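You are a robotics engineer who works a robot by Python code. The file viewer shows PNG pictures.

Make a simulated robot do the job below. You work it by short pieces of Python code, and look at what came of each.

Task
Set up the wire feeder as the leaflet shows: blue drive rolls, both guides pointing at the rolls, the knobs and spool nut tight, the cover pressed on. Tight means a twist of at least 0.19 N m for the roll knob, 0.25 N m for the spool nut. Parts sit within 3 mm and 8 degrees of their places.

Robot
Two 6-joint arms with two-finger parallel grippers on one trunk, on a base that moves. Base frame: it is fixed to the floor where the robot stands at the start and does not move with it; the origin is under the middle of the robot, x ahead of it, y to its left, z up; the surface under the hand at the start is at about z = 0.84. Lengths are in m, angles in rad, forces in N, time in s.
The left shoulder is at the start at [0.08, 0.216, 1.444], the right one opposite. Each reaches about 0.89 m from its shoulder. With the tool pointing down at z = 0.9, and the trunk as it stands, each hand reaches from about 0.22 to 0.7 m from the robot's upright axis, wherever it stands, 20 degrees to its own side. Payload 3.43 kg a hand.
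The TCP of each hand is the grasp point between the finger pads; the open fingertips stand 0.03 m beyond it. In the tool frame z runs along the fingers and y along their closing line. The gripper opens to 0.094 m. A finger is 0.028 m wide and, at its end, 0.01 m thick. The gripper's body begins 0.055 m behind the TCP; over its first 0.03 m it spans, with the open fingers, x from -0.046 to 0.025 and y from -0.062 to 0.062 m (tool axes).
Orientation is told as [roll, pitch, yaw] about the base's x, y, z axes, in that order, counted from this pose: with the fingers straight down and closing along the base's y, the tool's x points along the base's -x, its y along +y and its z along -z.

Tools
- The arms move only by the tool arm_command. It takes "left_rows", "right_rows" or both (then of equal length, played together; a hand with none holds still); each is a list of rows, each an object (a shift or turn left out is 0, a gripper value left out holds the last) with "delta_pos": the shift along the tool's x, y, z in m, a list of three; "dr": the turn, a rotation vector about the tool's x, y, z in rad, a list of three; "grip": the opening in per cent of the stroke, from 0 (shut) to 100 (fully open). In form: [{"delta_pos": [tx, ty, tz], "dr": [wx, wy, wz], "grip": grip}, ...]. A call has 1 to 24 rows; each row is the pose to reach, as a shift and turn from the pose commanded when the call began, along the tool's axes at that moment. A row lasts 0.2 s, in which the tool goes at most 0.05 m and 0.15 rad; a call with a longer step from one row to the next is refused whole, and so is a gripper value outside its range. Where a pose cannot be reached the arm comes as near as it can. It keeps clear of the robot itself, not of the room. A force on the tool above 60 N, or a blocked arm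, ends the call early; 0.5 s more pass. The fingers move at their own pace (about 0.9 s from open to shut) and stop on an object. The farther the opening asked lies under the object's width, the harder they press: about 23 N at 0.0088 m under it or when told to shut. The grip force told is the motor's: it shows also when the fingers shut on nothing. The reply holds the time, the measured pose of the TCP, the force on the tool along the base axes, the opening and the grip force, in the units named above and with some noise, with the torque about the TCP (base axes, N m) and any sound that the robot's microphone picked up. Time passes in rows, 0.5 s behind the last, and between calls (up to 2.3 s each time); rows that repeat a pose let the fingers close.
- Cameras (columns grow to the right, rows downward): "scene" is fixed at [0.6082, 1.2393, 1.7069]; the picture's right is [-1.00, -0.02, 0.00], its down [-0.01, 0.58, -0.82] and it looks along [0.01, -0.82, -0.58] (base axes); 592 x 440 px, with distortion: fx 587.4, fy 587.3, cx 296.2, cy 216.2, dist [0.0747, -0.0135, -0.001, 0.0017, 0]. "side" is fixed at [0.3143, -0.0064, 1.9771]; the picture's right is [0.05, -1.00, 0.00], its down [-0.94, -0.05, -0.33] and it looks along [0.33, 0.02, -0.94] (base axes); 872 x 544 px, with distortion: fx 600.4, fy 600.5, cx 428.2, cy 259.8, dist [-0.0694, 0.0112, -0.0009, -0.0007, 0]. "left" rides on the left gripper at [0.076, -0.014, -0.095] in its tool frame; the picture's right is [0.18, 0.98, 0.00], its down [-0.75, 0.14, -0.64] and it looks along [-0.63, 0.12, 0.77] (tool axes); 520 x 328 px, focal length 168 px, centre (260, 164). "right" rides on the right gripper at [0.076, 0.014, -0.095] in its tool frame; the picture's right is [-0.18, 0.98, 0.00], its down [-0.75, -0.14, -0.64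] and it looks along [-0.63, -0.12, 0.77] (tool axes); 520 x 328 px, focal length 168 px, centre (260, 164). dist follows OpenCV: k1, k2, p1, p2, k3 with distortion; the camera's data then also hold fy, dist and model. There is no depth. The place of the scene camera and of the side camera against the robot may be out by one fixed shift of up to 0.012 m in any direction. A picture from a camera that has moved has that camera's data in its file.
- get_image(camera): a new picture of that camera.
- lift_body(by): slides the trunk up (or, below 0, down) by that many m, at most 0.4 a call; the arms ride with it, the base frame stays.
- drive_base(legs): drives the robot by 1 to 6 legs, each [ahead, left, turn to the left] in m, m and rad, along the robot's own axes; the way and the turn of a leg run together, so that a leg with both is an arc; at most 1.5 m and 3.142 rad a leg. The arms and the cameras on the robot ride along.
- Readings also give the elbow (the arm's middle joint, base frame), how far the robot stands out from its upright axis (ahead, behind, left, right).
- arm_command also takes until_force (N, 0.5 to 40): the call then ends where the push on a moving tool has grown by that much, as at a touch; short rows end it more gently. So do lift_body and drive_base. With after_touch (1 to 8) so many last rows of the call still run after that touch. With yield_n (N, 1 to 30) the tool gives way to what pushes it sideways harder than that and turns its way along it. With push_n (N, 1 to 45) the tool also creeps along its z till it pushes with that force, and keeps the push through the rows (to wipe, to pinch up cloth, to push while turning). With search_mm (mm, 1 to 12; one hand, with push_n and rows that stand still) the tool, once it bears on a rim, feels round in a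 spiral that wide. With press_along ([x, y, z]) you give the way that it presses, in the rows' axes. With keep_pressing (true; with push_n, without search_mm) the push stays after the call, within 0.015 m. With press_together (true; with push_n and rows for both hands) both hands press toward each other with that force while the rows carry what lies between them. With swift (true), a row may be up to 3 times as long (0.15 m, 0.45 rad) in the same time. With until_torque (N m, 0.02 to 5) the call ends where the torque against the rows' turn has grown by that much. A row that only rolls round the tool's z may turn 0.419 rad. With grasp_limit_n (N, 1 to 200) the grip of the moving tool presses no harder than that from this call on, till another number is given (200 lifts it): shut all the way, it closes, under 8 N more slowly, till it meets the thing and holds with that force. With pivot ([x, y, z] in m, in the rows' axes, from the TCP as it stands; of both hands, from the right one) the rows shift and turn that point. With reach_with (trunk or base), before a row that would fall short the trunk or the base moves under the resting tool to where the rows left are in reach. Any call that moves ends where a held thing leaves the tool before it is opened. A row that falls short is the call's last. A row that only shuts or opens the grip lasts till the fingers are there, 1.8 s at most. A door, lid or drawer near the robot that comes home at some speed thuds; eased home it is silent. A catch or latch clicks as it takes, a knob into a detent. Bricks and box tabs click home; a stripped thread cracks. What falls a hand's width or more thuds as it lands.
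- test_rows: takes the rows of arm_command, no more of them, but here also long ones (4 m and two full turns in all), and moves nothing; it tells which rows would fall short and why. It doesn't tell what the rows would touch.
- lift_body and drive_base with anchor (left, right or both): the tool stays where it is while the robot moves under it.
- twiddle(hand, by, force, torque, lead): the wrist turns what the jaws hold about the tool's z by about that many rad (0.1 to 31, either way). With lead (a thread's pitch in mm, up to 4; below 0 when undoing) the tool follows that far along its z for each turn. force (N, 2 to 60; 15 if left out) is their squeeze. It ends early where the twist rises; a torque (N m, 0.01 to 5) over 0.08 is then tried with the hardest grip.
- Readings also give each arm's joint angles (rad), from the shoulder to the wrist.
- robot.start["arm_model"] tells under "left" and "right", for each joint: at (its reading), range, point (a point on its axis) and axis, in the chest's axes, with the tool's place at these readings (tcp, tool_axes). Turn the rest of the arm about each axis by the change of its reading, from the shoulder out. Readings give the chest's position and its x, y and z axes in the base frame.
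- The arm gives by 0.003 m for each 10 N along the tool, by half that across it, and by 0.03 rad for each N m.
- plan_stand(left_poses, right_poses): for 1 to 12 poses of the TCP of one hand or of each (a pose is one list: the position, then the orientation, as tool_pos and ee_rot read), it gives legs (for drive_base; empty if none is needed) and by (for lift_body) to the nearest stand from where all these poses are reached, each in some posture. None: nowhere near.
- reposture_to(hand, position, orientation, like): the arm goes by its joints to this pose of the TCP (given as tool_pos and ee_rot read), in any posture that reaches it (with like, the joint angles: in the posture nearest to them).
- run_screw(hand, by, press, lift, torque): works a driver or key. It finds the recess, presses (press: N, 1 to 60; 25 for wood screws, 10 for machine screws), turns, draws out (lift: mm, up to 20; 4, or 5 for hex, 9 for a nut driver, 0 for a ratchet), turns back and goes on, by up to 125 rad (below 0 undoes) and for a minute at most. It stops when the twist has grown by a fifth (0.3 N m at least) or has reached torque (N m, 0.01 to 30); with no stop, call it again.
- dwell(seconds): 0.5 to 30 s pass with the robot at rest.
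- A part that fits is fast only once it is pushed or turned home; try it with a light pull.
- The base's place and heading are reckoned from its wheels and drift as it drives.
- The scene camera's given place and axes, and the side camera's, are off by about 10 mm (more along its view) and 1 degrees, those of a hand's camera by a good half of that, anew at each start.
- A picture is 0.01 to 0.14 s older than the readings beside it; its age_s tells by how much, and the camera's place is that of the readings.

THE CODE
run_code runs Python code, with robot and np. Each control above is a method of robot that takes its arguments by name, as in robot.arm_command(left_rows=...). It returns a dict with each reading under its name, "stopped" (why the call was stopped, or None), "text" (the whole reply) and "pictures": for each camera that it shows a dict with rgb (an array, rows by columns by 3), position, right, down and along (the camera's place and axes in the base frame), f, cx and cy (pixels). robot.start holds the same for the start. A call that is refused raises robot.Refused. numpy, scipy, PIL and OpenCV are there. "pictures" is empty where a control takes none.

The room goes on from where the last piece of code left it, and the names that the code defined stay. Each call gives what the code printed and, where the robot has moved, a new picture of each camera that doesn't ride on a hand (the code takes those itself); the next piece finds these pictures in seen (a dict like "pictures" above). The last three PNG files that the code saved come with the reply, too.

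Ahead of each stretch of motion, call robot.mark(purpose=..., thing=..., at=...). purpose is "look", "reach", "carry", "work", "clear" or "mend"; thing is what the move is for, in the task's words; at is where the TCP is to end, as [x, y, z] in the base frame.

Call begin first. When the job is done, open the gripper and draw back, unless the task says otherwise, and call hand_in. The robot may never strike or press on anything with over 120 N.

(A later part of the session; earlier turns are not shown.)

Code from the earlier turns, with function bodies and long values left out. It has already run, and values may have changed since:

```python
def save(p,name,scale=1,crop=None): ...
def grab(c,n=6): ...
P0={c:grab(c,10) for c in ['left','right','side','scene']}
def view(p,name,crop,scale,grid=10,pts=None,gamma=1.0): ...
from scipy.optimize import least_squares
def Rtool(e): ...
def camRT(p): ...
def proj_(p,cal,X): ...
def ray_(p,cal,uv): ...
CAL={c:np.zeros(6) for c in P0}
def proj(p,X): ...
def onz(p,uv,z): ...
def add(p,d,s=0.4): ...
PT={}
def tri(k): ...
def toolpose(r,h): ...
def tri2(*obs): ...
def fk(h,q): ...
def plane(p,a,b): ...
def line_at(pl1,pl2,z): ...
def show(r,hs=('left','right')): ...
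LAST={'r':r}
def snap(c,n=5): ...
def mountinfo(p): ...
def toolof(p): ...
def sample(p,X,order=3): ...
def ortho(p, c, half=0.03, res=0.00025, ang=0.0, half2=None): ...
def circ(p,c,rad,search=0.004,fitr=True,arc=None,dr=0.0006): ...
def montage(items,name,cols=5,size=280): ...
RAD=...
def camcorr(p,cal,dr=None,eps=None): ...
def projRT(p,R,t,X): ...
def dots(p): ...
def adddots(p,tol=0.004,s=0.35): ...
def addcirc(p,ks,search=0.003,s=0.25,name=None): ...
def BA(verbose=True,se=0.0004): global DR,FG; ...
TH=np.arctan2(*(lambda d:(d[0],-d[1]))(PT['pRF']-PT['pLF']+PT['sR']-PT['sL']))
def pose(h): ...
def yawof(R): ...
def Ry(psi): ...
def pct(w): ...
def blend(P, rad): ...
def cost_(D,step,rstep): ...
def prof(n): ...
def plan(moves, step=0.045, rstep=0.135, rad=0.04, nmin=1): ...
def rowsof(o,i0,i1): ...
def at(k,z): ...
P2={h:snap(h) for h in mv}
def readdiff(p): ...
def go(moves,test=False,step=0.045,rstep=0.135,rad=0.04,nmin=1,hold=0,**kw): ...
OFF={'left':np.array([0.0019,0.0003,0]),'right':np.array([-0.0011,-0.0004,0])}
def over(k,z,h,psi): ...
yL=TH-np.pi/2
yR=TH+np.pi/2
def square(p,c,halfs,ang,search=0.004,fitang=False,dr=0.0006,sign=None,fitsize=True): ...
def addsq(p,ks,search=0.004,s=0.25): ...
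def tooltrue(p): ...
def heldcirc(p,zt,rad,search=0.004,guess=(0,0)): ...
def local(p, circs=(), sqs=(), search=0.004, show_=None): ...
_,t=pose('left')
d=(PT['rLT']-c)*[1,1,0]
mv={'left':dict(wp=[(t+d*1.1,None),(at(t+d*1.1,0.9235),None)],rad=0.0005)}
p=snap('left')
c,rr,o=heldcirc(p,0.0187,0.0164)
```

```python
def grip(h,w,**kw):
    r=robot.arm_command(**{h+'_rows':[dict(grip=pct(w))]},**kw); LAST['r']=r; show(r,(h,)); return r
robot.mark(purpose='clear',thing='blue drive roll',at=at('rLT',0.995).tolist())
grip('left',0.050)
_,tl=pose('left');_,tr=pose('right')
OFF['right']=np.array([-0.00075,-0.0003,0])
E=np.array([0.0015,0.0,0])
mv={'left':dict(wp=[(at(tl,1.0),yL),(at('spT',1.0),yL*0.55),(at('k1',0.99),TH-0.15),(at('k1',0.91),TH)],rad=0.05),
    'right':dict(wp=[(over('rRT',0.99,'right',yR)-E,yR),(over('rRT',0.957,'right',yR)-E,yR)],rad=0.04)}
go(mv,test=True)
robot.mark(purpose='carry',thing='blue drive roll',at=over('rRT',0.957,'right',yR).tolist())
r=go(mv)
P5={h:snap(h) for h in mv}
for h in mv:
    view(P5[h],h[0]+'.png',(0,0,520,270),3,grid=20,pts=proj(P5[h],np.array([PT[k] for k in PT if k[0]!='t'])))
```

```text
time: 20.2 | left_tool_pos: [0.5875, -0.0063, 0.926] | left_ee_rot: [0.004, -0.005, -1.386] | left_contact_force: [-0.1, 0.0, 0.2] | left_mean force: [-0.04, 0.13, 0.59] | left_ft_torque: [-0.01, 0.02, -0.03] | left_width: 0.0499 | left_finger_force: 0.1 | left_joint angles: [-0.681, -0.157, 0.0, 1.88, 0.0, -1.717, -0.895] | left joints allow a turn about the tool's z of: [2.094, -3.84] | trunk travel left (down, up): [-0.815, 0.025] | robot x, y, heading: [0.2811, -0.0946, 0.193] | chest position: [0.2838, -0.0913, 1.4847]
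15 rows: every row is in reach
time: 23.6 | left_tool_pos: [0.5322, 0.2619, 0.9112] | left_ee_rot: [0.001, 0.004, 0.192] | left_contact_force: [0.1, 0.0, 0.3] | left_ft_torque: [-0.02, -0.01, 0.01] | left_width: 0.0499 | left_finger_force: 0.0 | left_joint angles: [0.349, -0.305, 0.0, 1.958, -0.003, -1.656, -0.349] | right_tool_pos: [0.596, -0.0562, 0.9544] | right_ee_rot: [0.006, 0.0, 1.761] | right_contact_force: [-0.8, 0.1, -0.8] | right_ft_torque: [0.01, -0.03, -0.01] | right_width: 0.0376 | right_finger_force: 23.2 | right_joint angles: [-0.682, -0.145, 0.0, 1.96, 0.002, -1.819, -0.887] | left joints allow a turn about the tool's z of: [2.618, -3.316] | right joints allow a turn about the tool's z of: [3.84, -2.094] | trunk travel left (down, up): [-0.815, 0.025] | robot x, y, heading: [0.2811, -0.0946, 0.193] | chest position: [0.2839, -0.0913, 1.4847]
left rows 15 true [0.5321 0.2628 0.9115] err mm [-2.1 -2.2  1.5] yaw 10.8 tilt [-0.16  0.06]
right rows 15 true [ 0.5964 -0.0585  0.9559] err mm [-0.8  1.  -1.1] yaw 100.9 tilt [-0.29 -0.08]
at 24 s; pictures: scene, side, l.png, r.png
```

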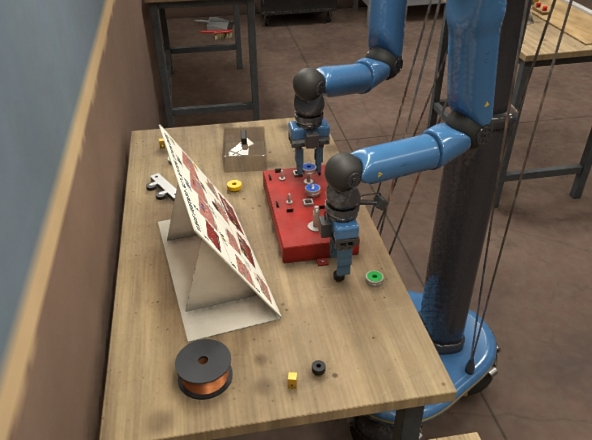

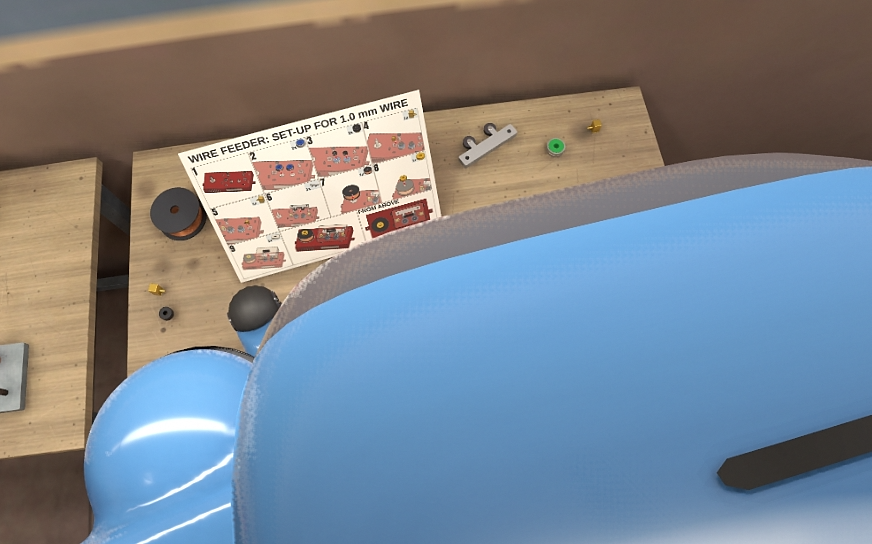

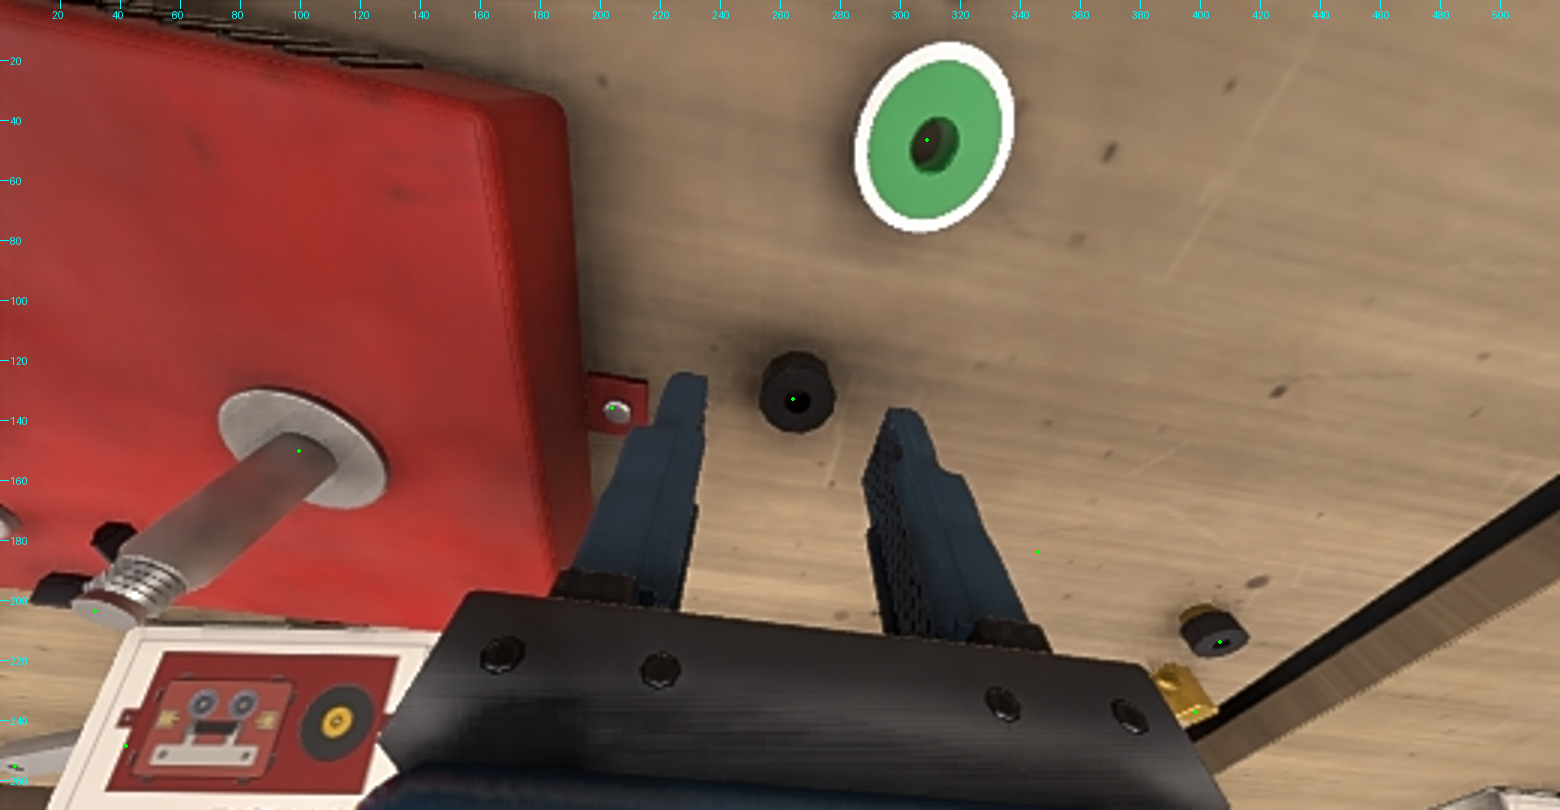

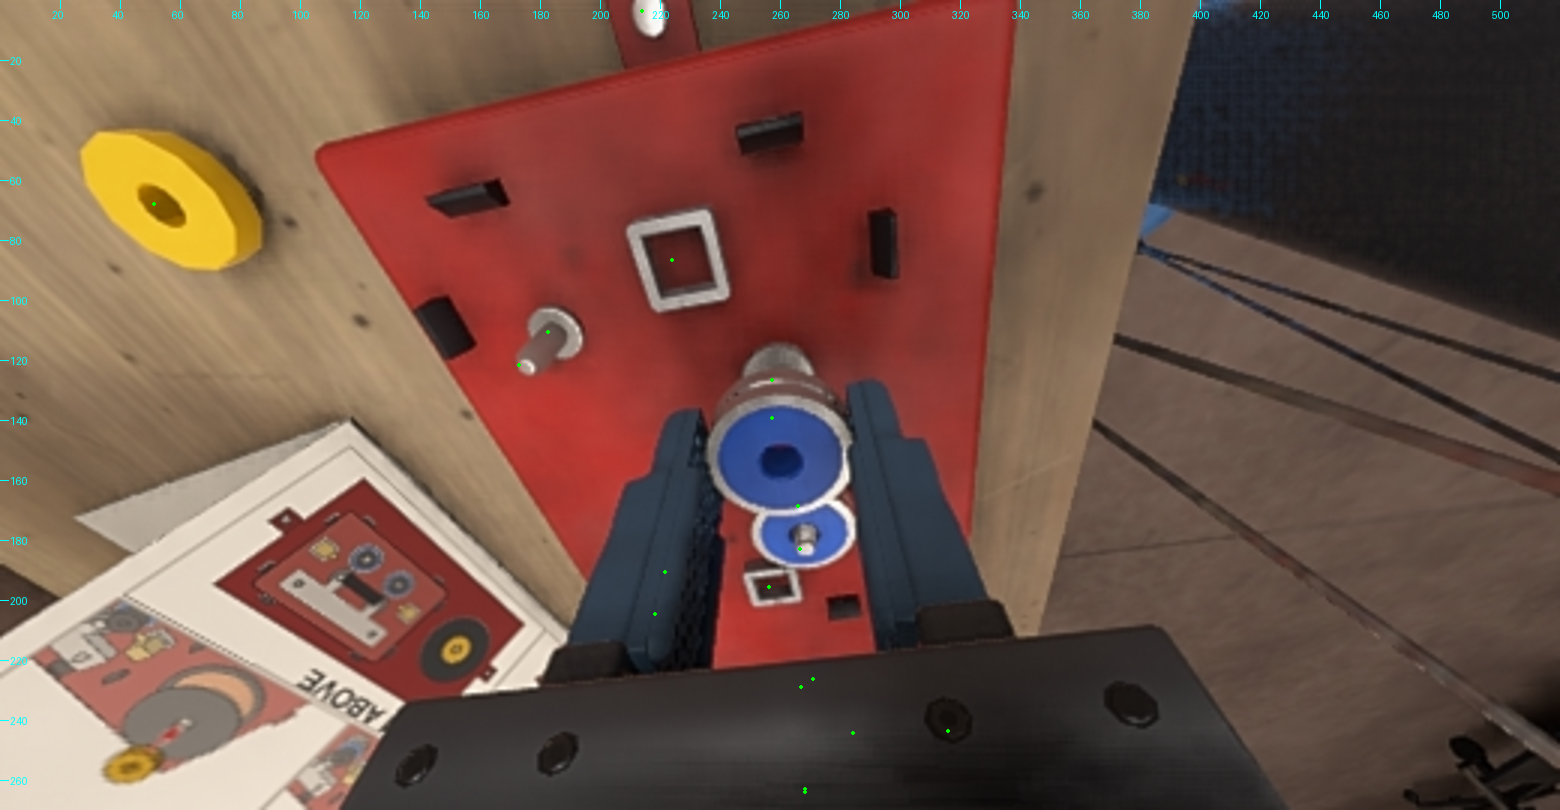

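```python
p=P5['right']
it=addsq(p,['sL','sR'])+addcirc(p,['pRF','rLT','nut','pRT'],0.004)
q=P5['left']
it+=addcirc(q,['k1','gL','spF','spT'],0.004)
montage(it,'a.png',5,250)
print(adddots(p,0.005),adddots(q,0.005))
BA(se=0.0012,verbose=False)
print({h:(P5[h]['eps']*1000).round(1) for h in P5}, CAL['left']*1000,CAL['right']*1000)
c,rr,o=heldcirc(p,0.0196,0.0164); print(c,rr,o,(PT['rRT']-c)*1000)
for z in (0.906,0.907,0.908): print(z,(lambda a:((a[0]-PT['rLT'])*1000,a[1]))(circ(p,at('rLT',z),0.0164,0.002,arc=(0,200))))
print(PT['k1'],tooltrue(q)[1])
```

```text
7 15
{'left': array([-0.6, -1.4, -0.3]), 'right': array([ 1.7, -0.3,  0.3])} [-2.57020458 -2.85478386 -0.96557078  2.83208252 -5.39993601  1.30316162] [-0.67252555 -5.2325166   6.16845975  5.31305411  5.374379   -2.75029331]
[ 0.59818587 -0.05808105  0.93657559] 0.016481188017821162 [-0.00071299 -0.00029142  0.01959824] [  0.40671554  -0.26248037 -20.97518897]
0.906 (array([-0.01087206,  1.56186548, -9.58418702]), np.float64(0.01647339515492976))
0.907 (array([ 0.0692264 ,  0.54969714, -8.58418702]), np.float64(0.016359630842867318))
0.908 (array([ 0.14443508, -0.38505354, -7.58418702]), np.float64(0.016221215141610058))
[0.53406726 0.26546147 0.85707764] [0.53145511 0.26143957 0.91120695]
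at 24 s; pictures: a.png
```

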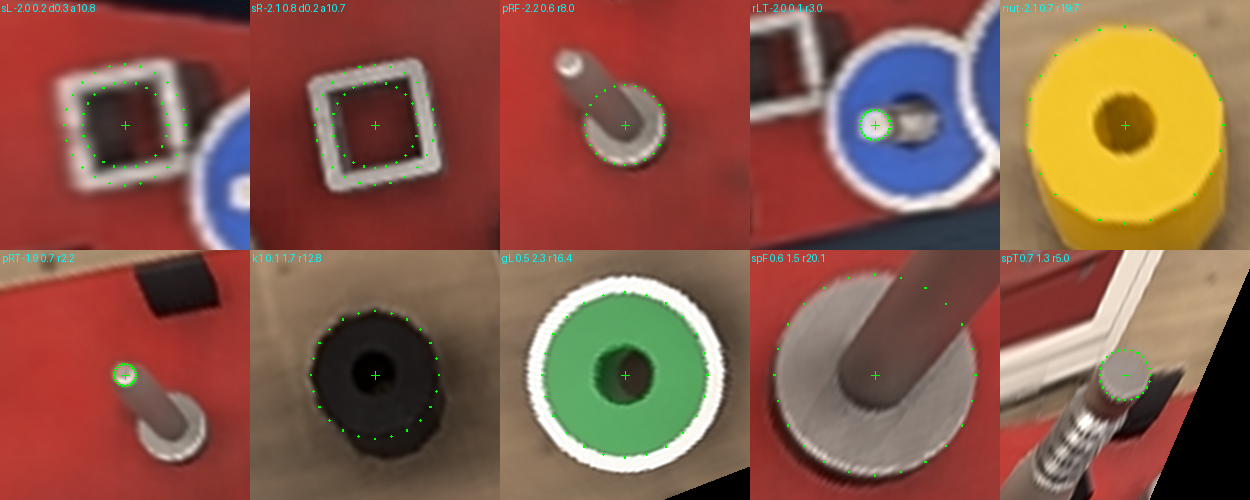

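```python
def rel(h,p,target):
    # target in the feeder model's frame -> in the frame that this picture's pose is told in
    return np.array(target)-p['eps']
_,t=pose('right'); d=(PT['rRT']-c)*[1,1,0]
mv={'right':dict(wp=[(t+d+[0,0,-0.004],None),(at(t+d,0.9235),None)],rad=0.002,keeptilt=True),
    'left':dict(wp=[(rel('left',q,at('k1',0.895)),None),(rel('left',q,at('k1',0.873)),None)],rad=0.005,keeptilt=True)}
robot.mark(purpose='carry',thing='blue drive roll',at=at('rRT',0.926).tolist())
r=go(mv,step=0.005,until_force=8)
p=snap('right'); view(p,'r.png',(130,40,370,220),5)
local(p,['pRF','pRT','rLT'],['sR'])
c,rr,o=heldcirc(p,0.0196,0.0164); print(c,rr,o, (PT['rRT']-c)*1000)
q=snap('left'); view(q,'l.png',(160,80,370,220),5,gamma=0.6)
```

```text
time: 26.0 | left_tool_pos: [0.5352, 0.2686, 0.8728] | left_ee_rot: [0.001, 0.004, 0.19] | left_contact_force: [-0.2, 0.8, -0.1] | left_ft_torque: [0.01, -0.02, 0.01] | left_width: 0.0499 | left_finger_force: 0.0 | left_joint angles: [0.363, -0.281, 0.0, 1.82, -0.003, -1.543, -0.363] | right_tool_pos: [0.5979, -0.0572, 0.927] | right_ee_rot: [0.001, -0.002, 1.762] | right_contact_force: [-1.2, 0.4, 6.5] | right_ft_torque: [-0.01, 0.01, -0.01] | right_width: 0.0374 | right_finger_force: 23.0 | right_joint angles: [-0.679, -0.152, 0.0, 1.876, 0.002, -1.724, -0.892] | left joints allow a turn about the tool's z of: [2.618, -3.316] | right joints allow a turn about the tool's z of: [3.84, -2.094] | trunk travel left (down, up): [-0.815, 0.025] | robot x, y, heading: [0.2811, -0.0946, 0.193] | chest position: [0.283, -0.0906, 1.4831]
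right rows 10 true [ 0.597  -0.059   0.9273] err mm [ 0.2 -0.2  3.8] yaw 100.9 tilt [-0.17  0.17]
left rows 10 true [0.5348 0.2673 0.874 ] err mm [0.2 0.5 0.7] yaw 10.8 tilt [-0.1   0.11]
eps [ 1.8 -0.6 -0.1] res px {'pRF': [0.0, 0.1], 'pRT': [0.1, -0.0], 'rLT': [-0.1, 0.1], 'sR': [-0.1, -0.1]} read-cam [ 0.9  1.8 -0.3]
[ 0.59888616 -0.05860005  0.90766164] 0.01649553635542754 [-0.00089074 -0.00030308  0.01960246] [-0.29357348  0.25652205  7.93876515]
at 26 s; pictures: scene, side, r.png, l.png
```

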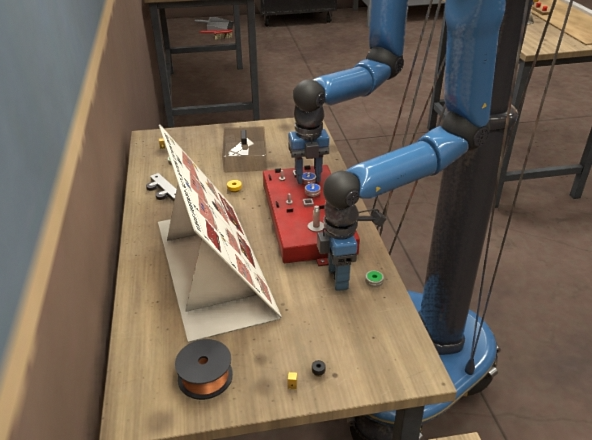

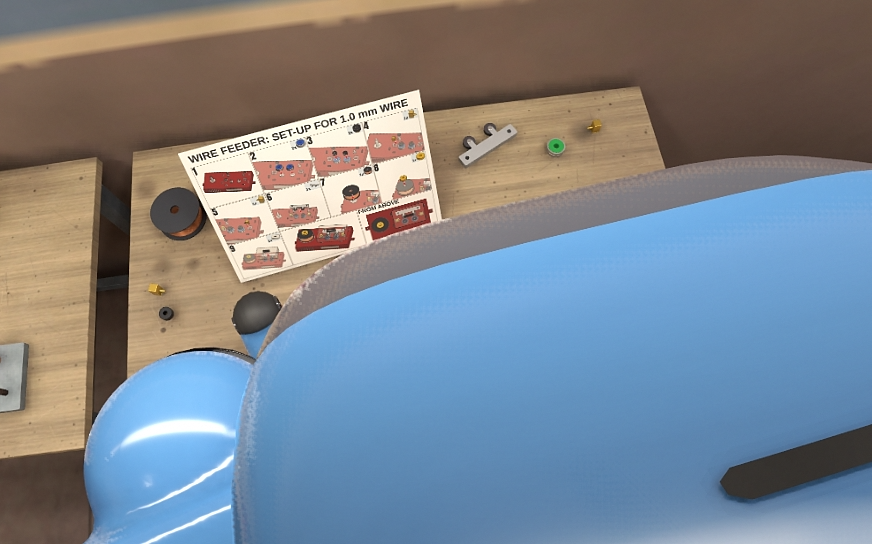

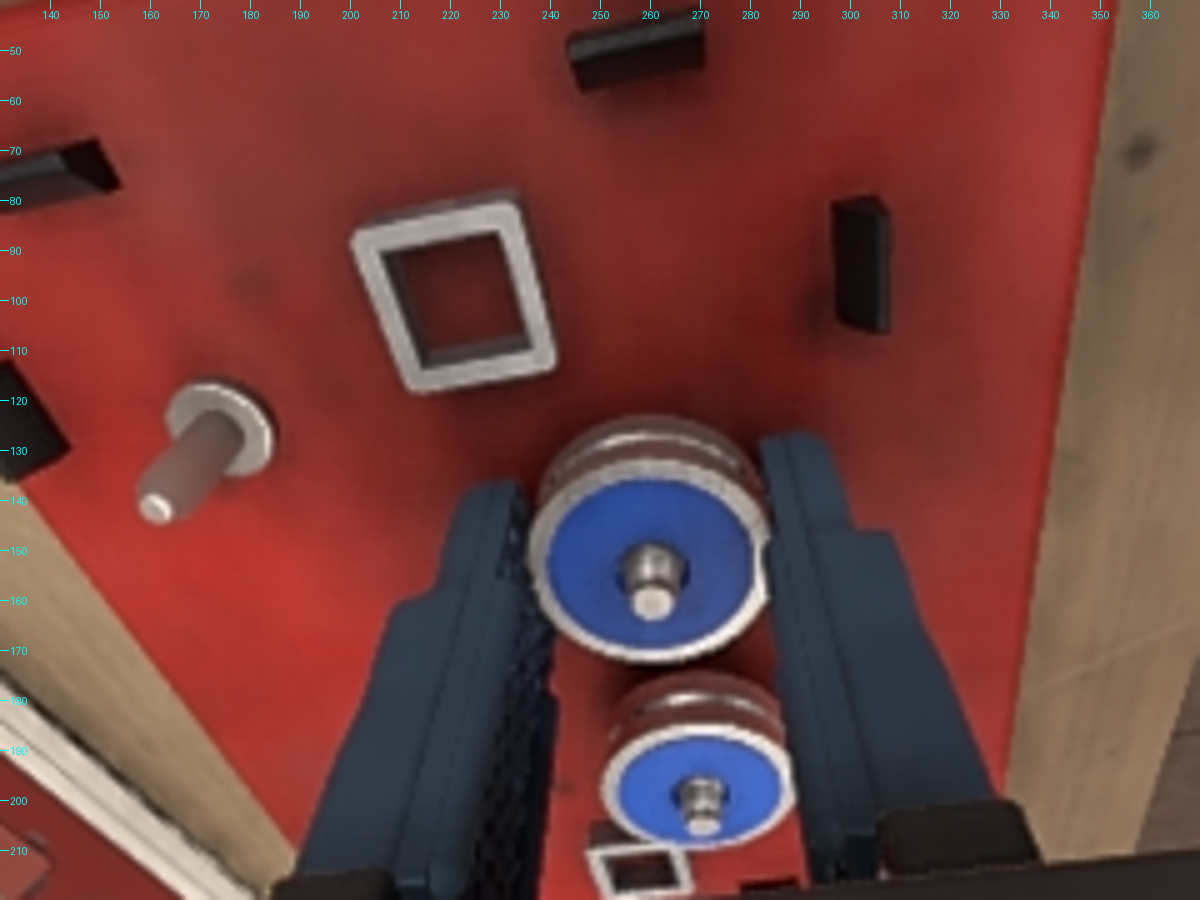

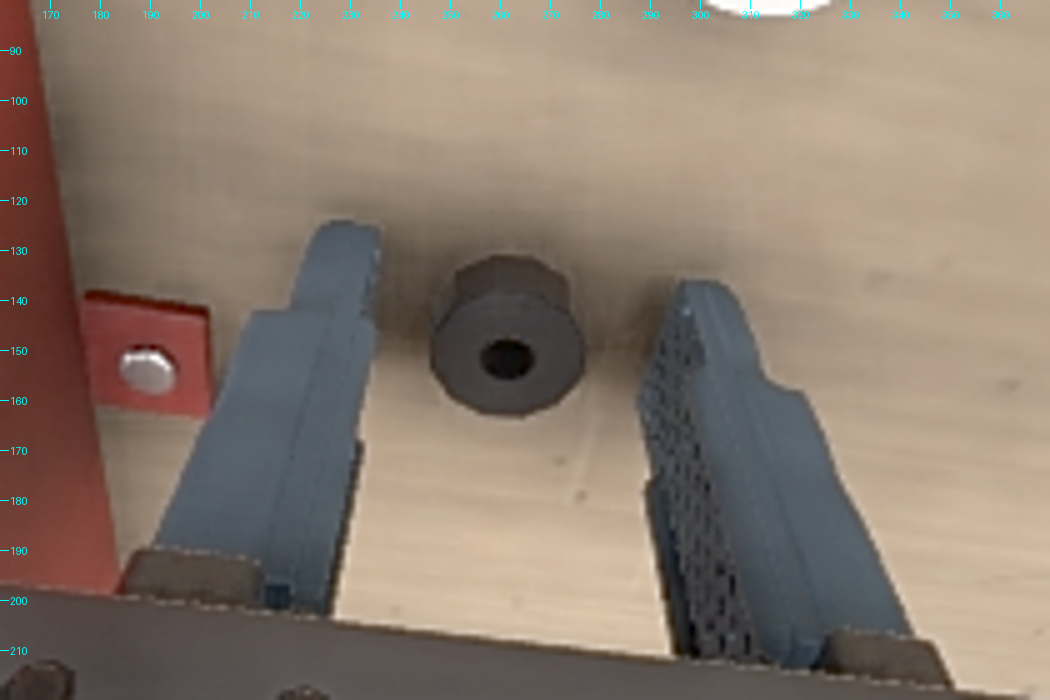

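```python
q['eps']=np.zeros(3)
R,t=toolof(q)
def darkhole(p,c,rad=0.0044,search=0.003):
    pp=dict(p); pp['rgb']=(255*(p['rgb']/255.)**0.4)
    return circ(pp,c,rad,search)
for z in (0.8565,0.8571,0.858):
    c,rr,s=darkhole(q,at('k1',z)); c2,rr2,s=circ(q,at('k1',z),0.0127,0.003,arc=(-100,120))
    print(z,(R.T@(c-t)*1000).round(2),round(rr*1000,2),(R.T@(c2-t)*1000).round(2),round(rr2*1000,2))
pp=dict(q); pp['rgb']=(255*(q['rgb']/255.)**0.5)
montage([(pp,c,0.02,[rr,0.0127],'k')],'a.png',1,600)
print(readdiff(q))
```

```text
0.8565 [-0.17 -1.69 17.53] 4.09 [ 0.37 -1.69 17.53] 12.79
0.8571 [ 0.24 -1.78 16.93] 4.07 [ 0.81 -1.77 16.93] 12.73
0.858 [ 0.86 -1.9  16.03] 4.04 [ 1.41 -1.89 16.03] 12.61
[ 0.4  1.3 -1.2]
at 26 s; pictures: a.png
```

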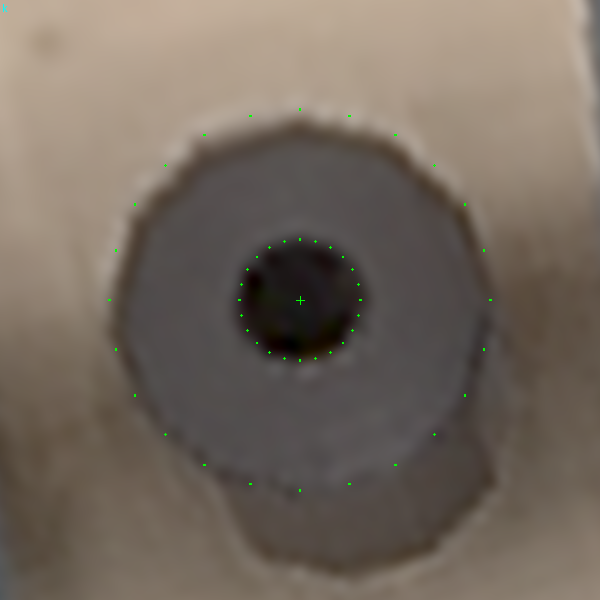

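```python
robot.mark(purpose='reach',thing='roll knob',at=at('k1',0.874).tolist())
r=robot.arm_command(left_rows=[dict(delta_pos=[0.0006,-0.0017,0]),dict(delta_pos=[0.0006,-0.0017,0],grip=0)],right_rows=[dict(grip=pct(0.052)),dict(grip=pct(0.052))]); LAST['r']=r; show(r)
q=snap('left'); q['eps']=np.zeros(3); R,t=toolof(q)
c,rr,s=darkhole(q,t+R@[0,0,0.0165]); c2,rr2,s=circ(q,t+R@[0,0,0.0165],0.0127,0.003,arc=(-100,120))
print((R.T@(c-t)*1000).round(2),round(rr*1000,2),(R.T@(c2-t)*1000).round(2),round(rr2*1000,2))
view(q,'l.png',(200,100,330,190),8,gamma=0.6)
gR=onz(P0['side'],(597.5,123),0.8658); print(gR)
montage([(P2['right'],gR,0.035,0.001,'R'),(P0['side'],gR,0.035,0.001,'R side'),(P2['left'],PT['guL'],0.035,0.001,'L'),(P0['side'],PT['guL'],0.035,0.001,'L side'),(P0['scene'],PT['guL'],0.035,0.001,'L scene'),(P0['left'],PT['guL'],0.035,0.001,'L')],'a.png',3,450)
```

```text
time: 27.7 | left_tool_pos: [0.534, 0.2676, 0.8731] | left_ee_rot: [0.001, 0.004, 0.19] | left_contact_force: [-0.1, 0.2, 0.7] | left_ft_torque: [0.0, -0.02, -0.01] | left_width: 0.0247 | left_finger_force: 23.1 | left_joint angles: [0.358, -0.284, 0.0, 1.824, -0.003, -1.543, -0.36] | right_tool_pos: [0.5981, -0.0571, 0.9268] | right_ee_rot: [0.001, -0.002, 1.762] | right_contact_force: [0.3, -0.1, -0.8] | right_ft_torque: [-0.01, -0.01, 0.04] | right_width: 0.0524 | right_finger_force: 0.1 | right_joint angles: [-0.679, -0.154, 0.0, 1.876, 0.002, -1.723, -0.892] | left joints allow a turn about the tool's z of: [2.618, -3.316] | right joints allow a turn about the tool's z of: [3.84, -2.094] | trunk travel left (down, up): [-0.815, 0.025] | robot x, y, heading: [0.2811, -0.0946, 0.193] | chest position: [0.2832, -0.0902, 1.4841]
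[-0.07  0.63 16.5 ] 4.19 [ 0.37  0.48 16.5 ] 12.58
[ 1.03848746 -0.33449118  0.8658    ]
at 28 s; pictures: scene, side, l.png, a.png
```

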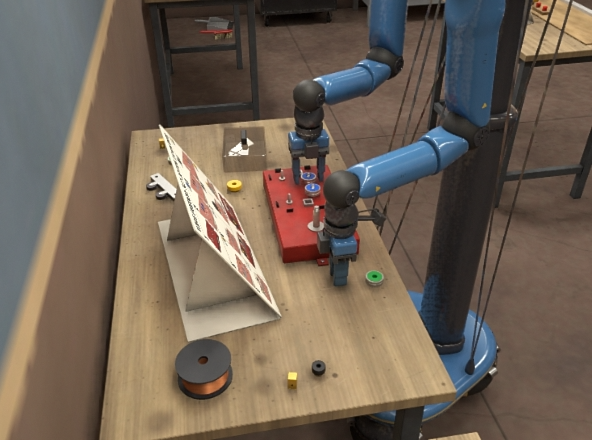

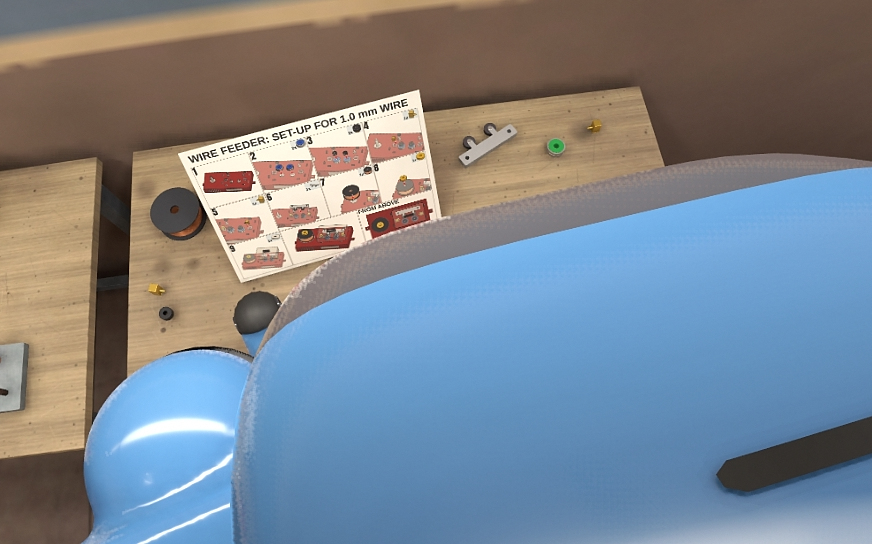

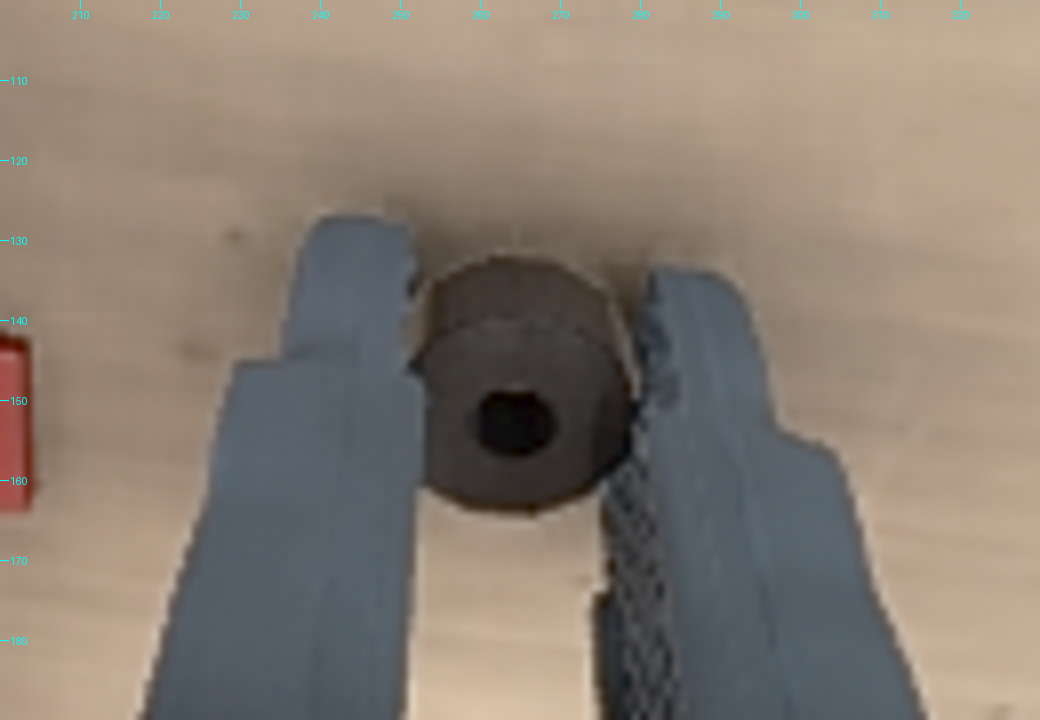

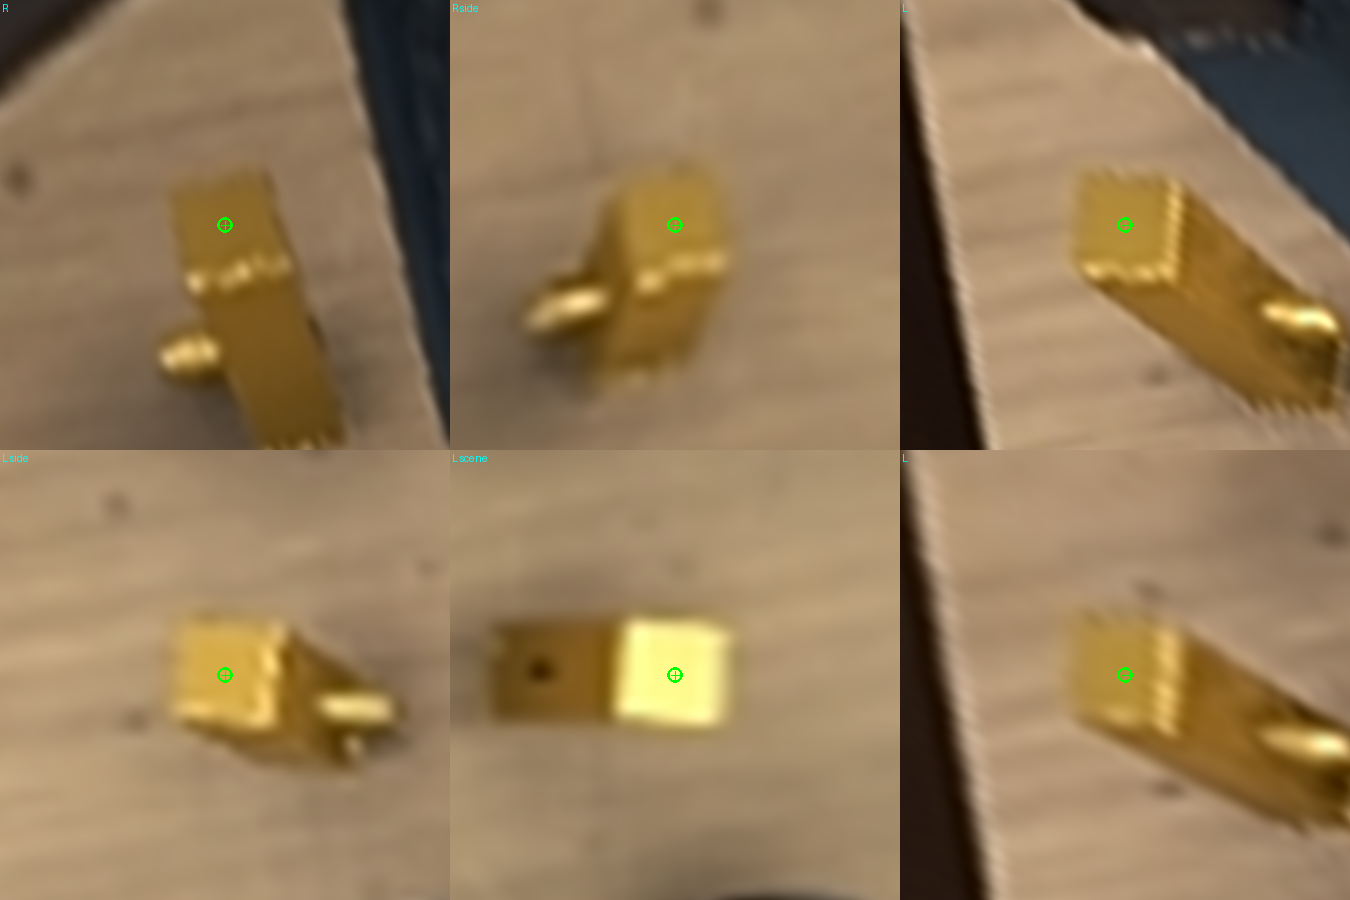

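```python
PT['guR']=gR
OFF['left']=np.array([0.0003,0.0005,0])
_,tl=pose('left');_,tr=pose('right')
E=np.array([0.0012,0.0,0])
mv={'left':dict(wp=[(at(tl,1.005),TH+0.15),(at('spT',1.005),TH+0.9),(over('rLT',1.0,'left',yR)-E,yR),(over('rLT',0.958,'left',yR)-E,yR)],rad=0.05),
    'right':dict(wp=[(at(tr,1.0),yR),(np.array([0.85,-0.25,1.02]),yR),(at('guR',1.07),np.radians(103))],grip=0.04,gfrom=3,rad=0.05)}
go(mv,test=True)
robot.mark(purpose='carry',thing='roll knob',at=over('rLT',0.958,'left',yR).tolist())
r=go(mv)
P6={h:snap(h) for h in mv}
for h in mv:
    view(P6[h],h[0]+'.png',(0,0,520,270),3,grid=20,pts=proj(P6[h],np.array([PT[k] for k in PT if k[0]!='t'])))
```

```text
15 rows: every row is in reach
time: 31.2 | left_tool_pos: [0.588, -0.0022, 0.9573] | left_ee_rot: [0.001, -0.003, 1.759] | left_contact_force: [-0.3, -0.2, 0.2] | left_ft_torque: [-0.01, 0.01, 0.0] | left_width: 0.0247 | left_finger_force: 23.0 | left_joint angles: [-0.668, -0.148, 0.0, 1.97, -0.002, -1.826, 2.239] | right_tool_pos: [1.0376, -0.3339, 1.0696] | right_ee_rot: [-0.003, 0.002, 1.793] | right_contact_force: [-0.6, 0.6, -0.4] | right_ft_torque: [0.02, -0.06, -0.02] | right_width: 0.0406 | right_finger_force: 0.0 | right_joint angles: [0.264, 0.951, 0.0, 0.646, -0.002, -1.593, -1.866] | left joints allow a turn about the tool's z of: [5.236, -0.698] | right joints allow a turn about the tool's z of: [4.887, -1.047] | trunk travel left (down, up): [-0.815, 0.025] | robot x, y, heading: [0.2811, -0.0946, 0.193] | chest position: [0.2831, -0.0898, 1.4841]
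left rows 15 true [ 0.5883 -0.0011  0.9581] err mm [0.8 1.7 0.1] yaw 100.9 tilt [-0.03  0.19]
right rows 15 true [ 1.0377 -0.3354  1.0678] err mm [-0.8 -0.9 -2.2] yaw 102.8 tilt [ 0.2  -0.17]
at 31 s; pictures: scene, side, l.png, r.png
```

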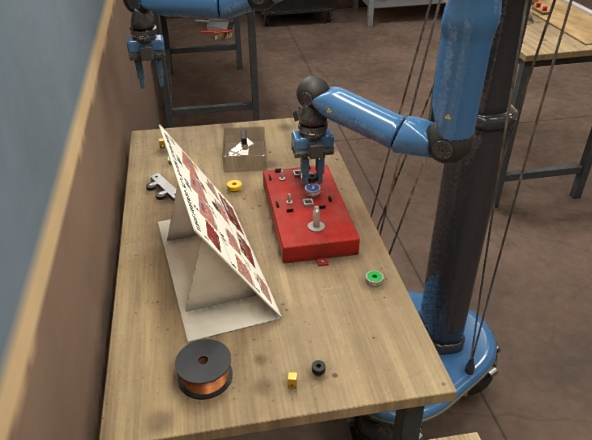

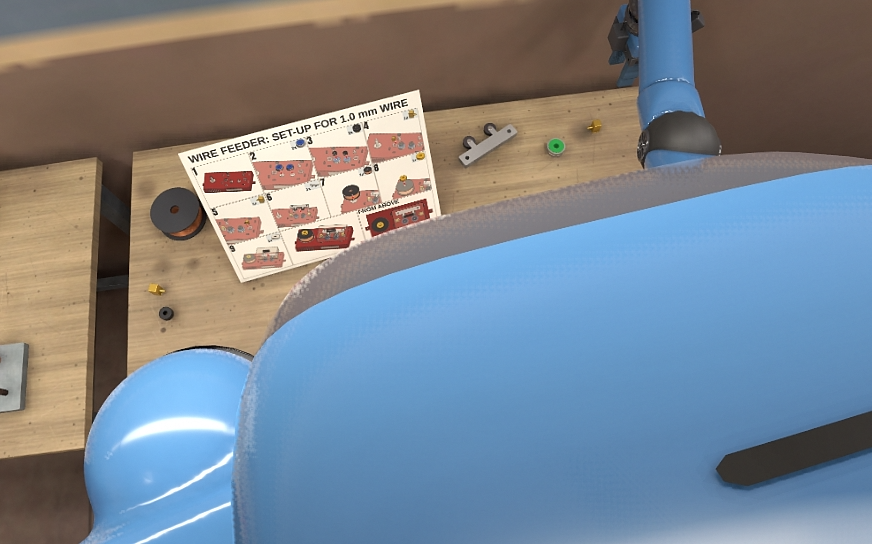

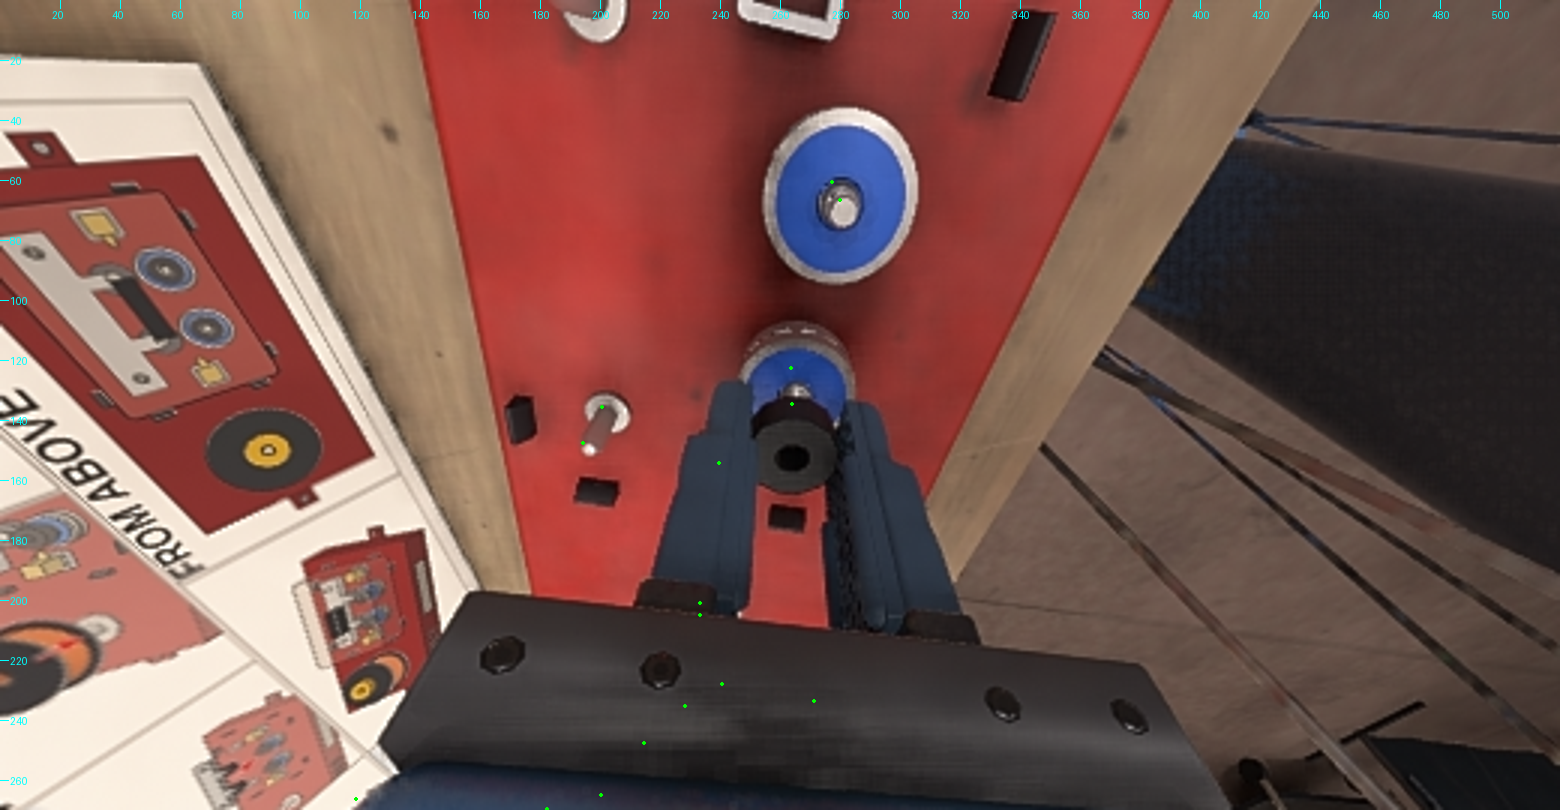

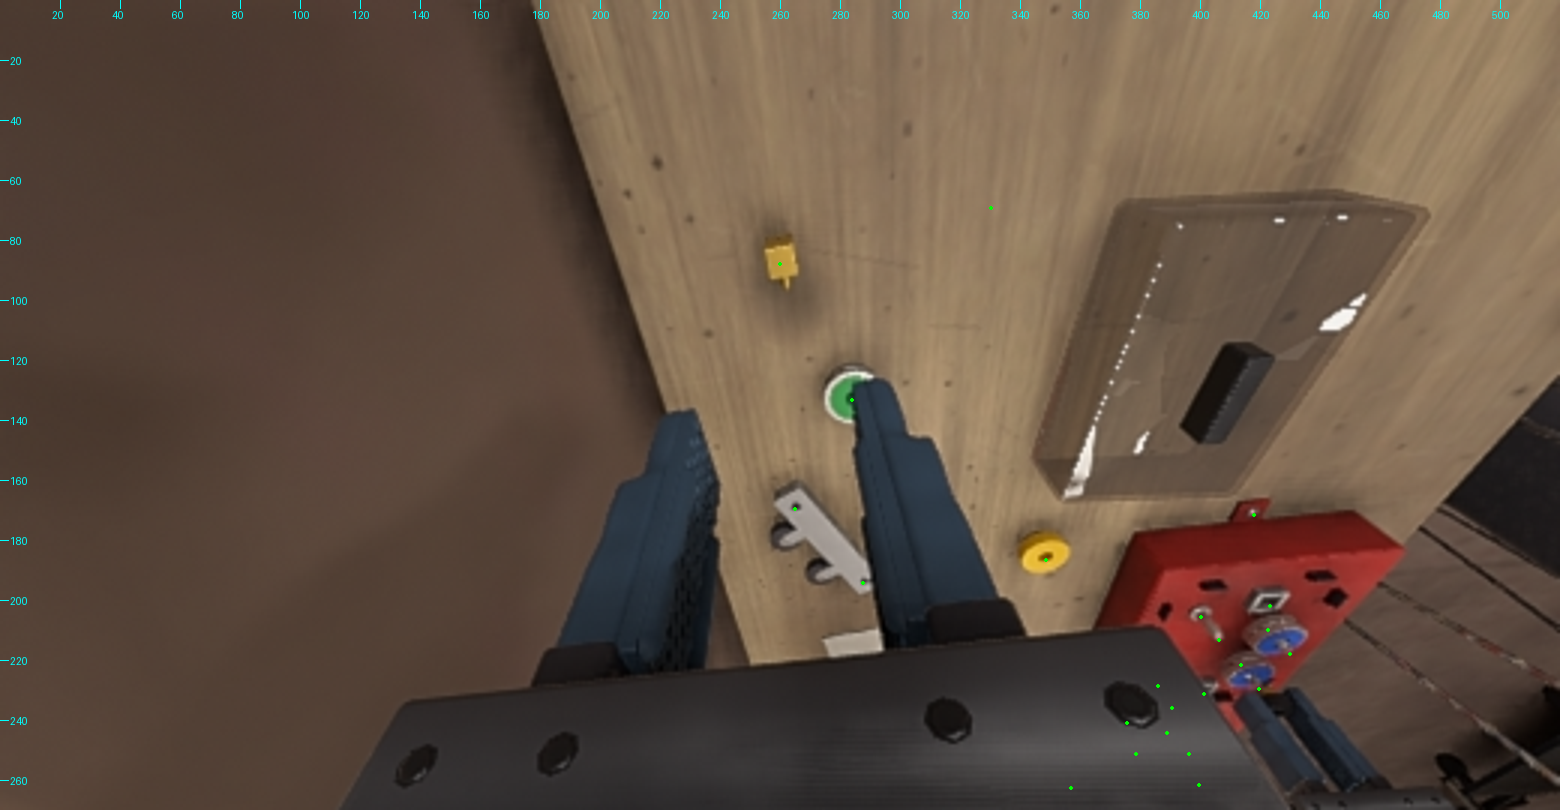

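```python
p=P6['left']
local(p,['pLF','pLT','rRT'],[],0.005,'a.png')
R,t=tooltrue(p)
c,rr,s=darkhole(p,t+R@[0,0,0.0165]); c2,rr2,s=circ(p,t+R@[0,0,0.0165],0.0127,0.002,arc=(0,200))
print((R.T@(c-t)*1000).round(2),round(rr*1000,2),(R.T@(c2-t)*1000).round(2),round(rr2*1000,2))
print('stud-knob',(PT['rLT']-c)*1000,'stud-tool axis',(PT['rLT']-(t+R@[0,0,0.036]))*1000)
for z in (0.907,0.9075):
  print((lambda a:((a[0]-PT['rRT'])*1000,a[1]))(circ(p,at('rRT',z),0.0164,0.002)),(lambda a:((a[0]-PT['rLT'])*1000,a[1]))(circ(p,at('rLT',z),0.0164,0.002,arc=(-150,-10))))
view(p,'l.png',(200,90,330,180),9,gamma=0.7,pts=proj(p,np.array([PT['rLT'],at('rLT',0.907),c])))
```

```text
eps [ 2.3 -2.3  0.3] res px {'pLF': [-0.1, 0.0], 'pLT': [-0.1, -0.1], 'rRT': [0.1, 0.0]} read-cam [-0.3 -1.1 -0.8]
[ 0.07  0.52 16.5 ] 4.39 [-2.27  1.11 16.51] 10.72
stud-knob [ -1.86249725   0.28987384 -26.24409801] stud-tool axis [-2.34537649  0.0624787  -6.74420886]
(array([ 0.30313912, -0.10423753, -8.60040355]), np.float64(0.016463411837737616)) (array([ 0.28674035, -0.20957786, -8.58418702]), np.float64(0.016449988127193373))
(array([ 0.38267154, -0.17854769, -8.10040355]), np.float64(0.016391667525120283)) (array([ 0.40211493, -0.49834128, -8.08418702]), np.float64(0.016362311453845046))
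at 31 s; pictures: a.png, l.png
```

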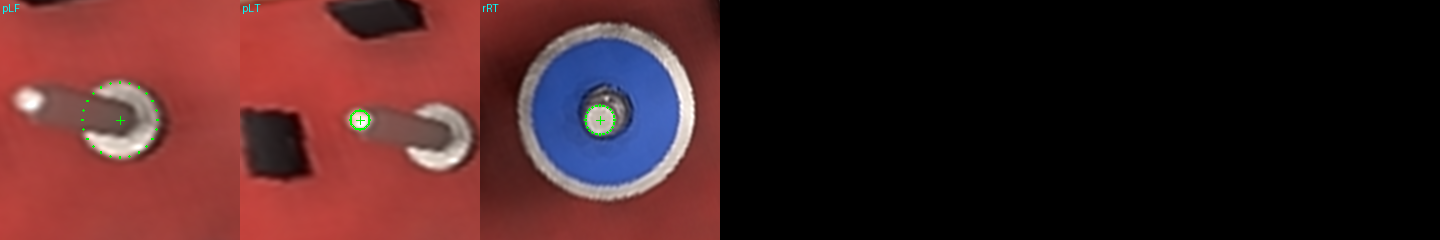

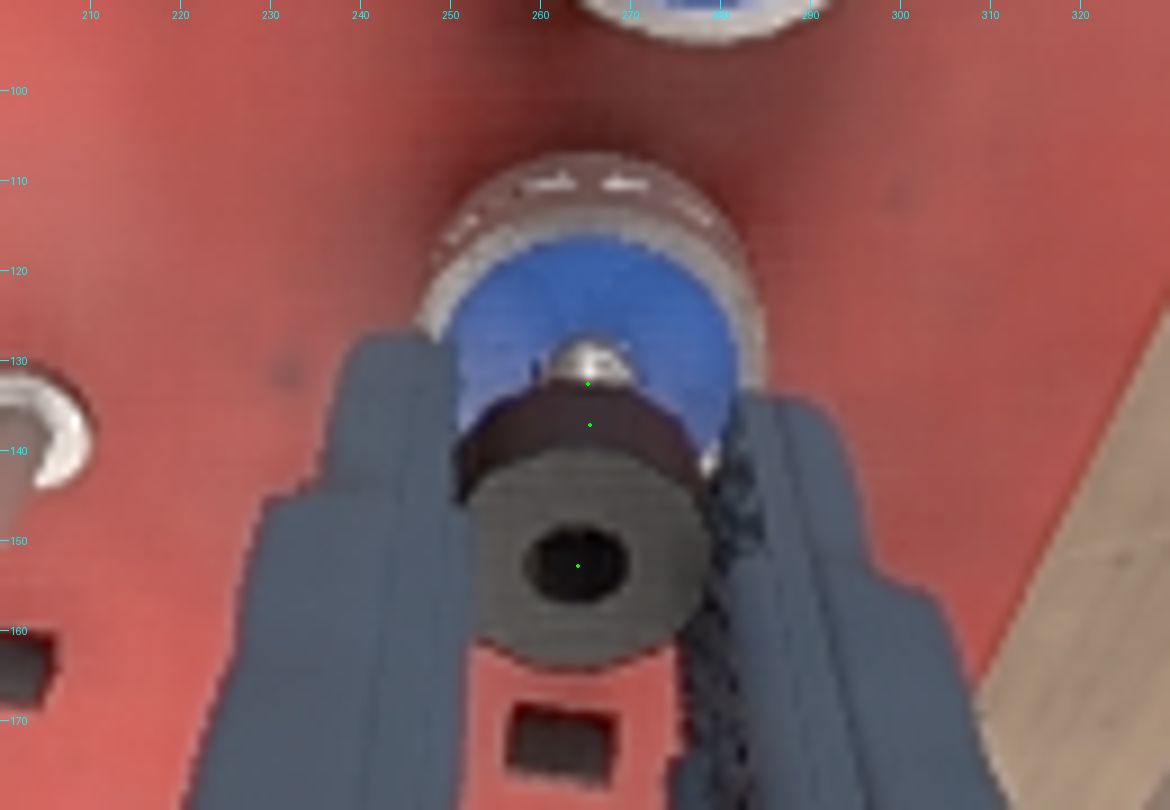

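```python
_,t=pose('left'); d=np.array([-0.00175,0.0002,0])
mv={'left':dict(wp=[(t+d+[0,0,-0.003],None),(at(t+d,0.945),None)],rad=0.001,keeptilt=True)}
robot.mark(purpose='carry',thing='roll knob',at=at('rLT',0.950).tolist())
r=go(mv,step=0.003,until_force=3)
p=snap('left'); local(p,['pLF','pLT','rRT'],[],0.005)
R,t=tooltrue(p); c,rr,s=darkhole(p,t+R@[0,0,0.0165])
print(t,(R.T@(c-t)*1000).round(2),'stud-knob',(PT['rLT']-c)*1000)
view(p,'l.png',(200,90,330,180),9,gamma=0.7,pts=proj(p,np.array([PT['rLT'],at('rLT',0.907),c])))
```

```text
time: 32.8 | left_tool_pos: [0.5849, -0.0016, 0.9488] | left_ee_rot: [0.001, -0.004, 1.759] | left_contact_force: [1.5, -0.2, 1.0] | left_ft_torque: [0.01, -0.02, 0.02] | left_width: 0.0244 | left_finger_force: 23.2 | left_joint angles: [-0.674, -0.157, 0.0, 1.95, -0.003, -1.794, 2.244] | left joints allow a turn about the tool's z of: [5.236, -0.698] | trunk travel left (down, up): [-0.815, 0.025] | robot x, y, heading: [0.2812, -0.0946, 0.193] | chest position: [0.2855, -0.0915, 1.4839] | stopped in row 6 (left hand): the force on the tool changed by as much as was asked; the commanded pose now lies on the row's line, as far along as the tool got
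left rows 6 true [ 0.5871 -0.0018  0.9484] err mm [ 0.5 -0.9  3.4] yaw 100.9 tilt [-0.05  0.2 ]
eps [ 1.8 -1.9  0.4] res px {'pLF': [-0.2, 0.1], 'pLT': [0.0, -0.0], 'rRT': [0.1, -0.0]} read-cam [-2.2  0.2  0.4]
[ 0.58883229 -0.00368749  0.9487889 ] [ 0.07  0.62 16.5 ] stud-knob [  0.02680735   0.5937843  -16.70482354]
at 33 s; pictures: scene, side, l.png
```

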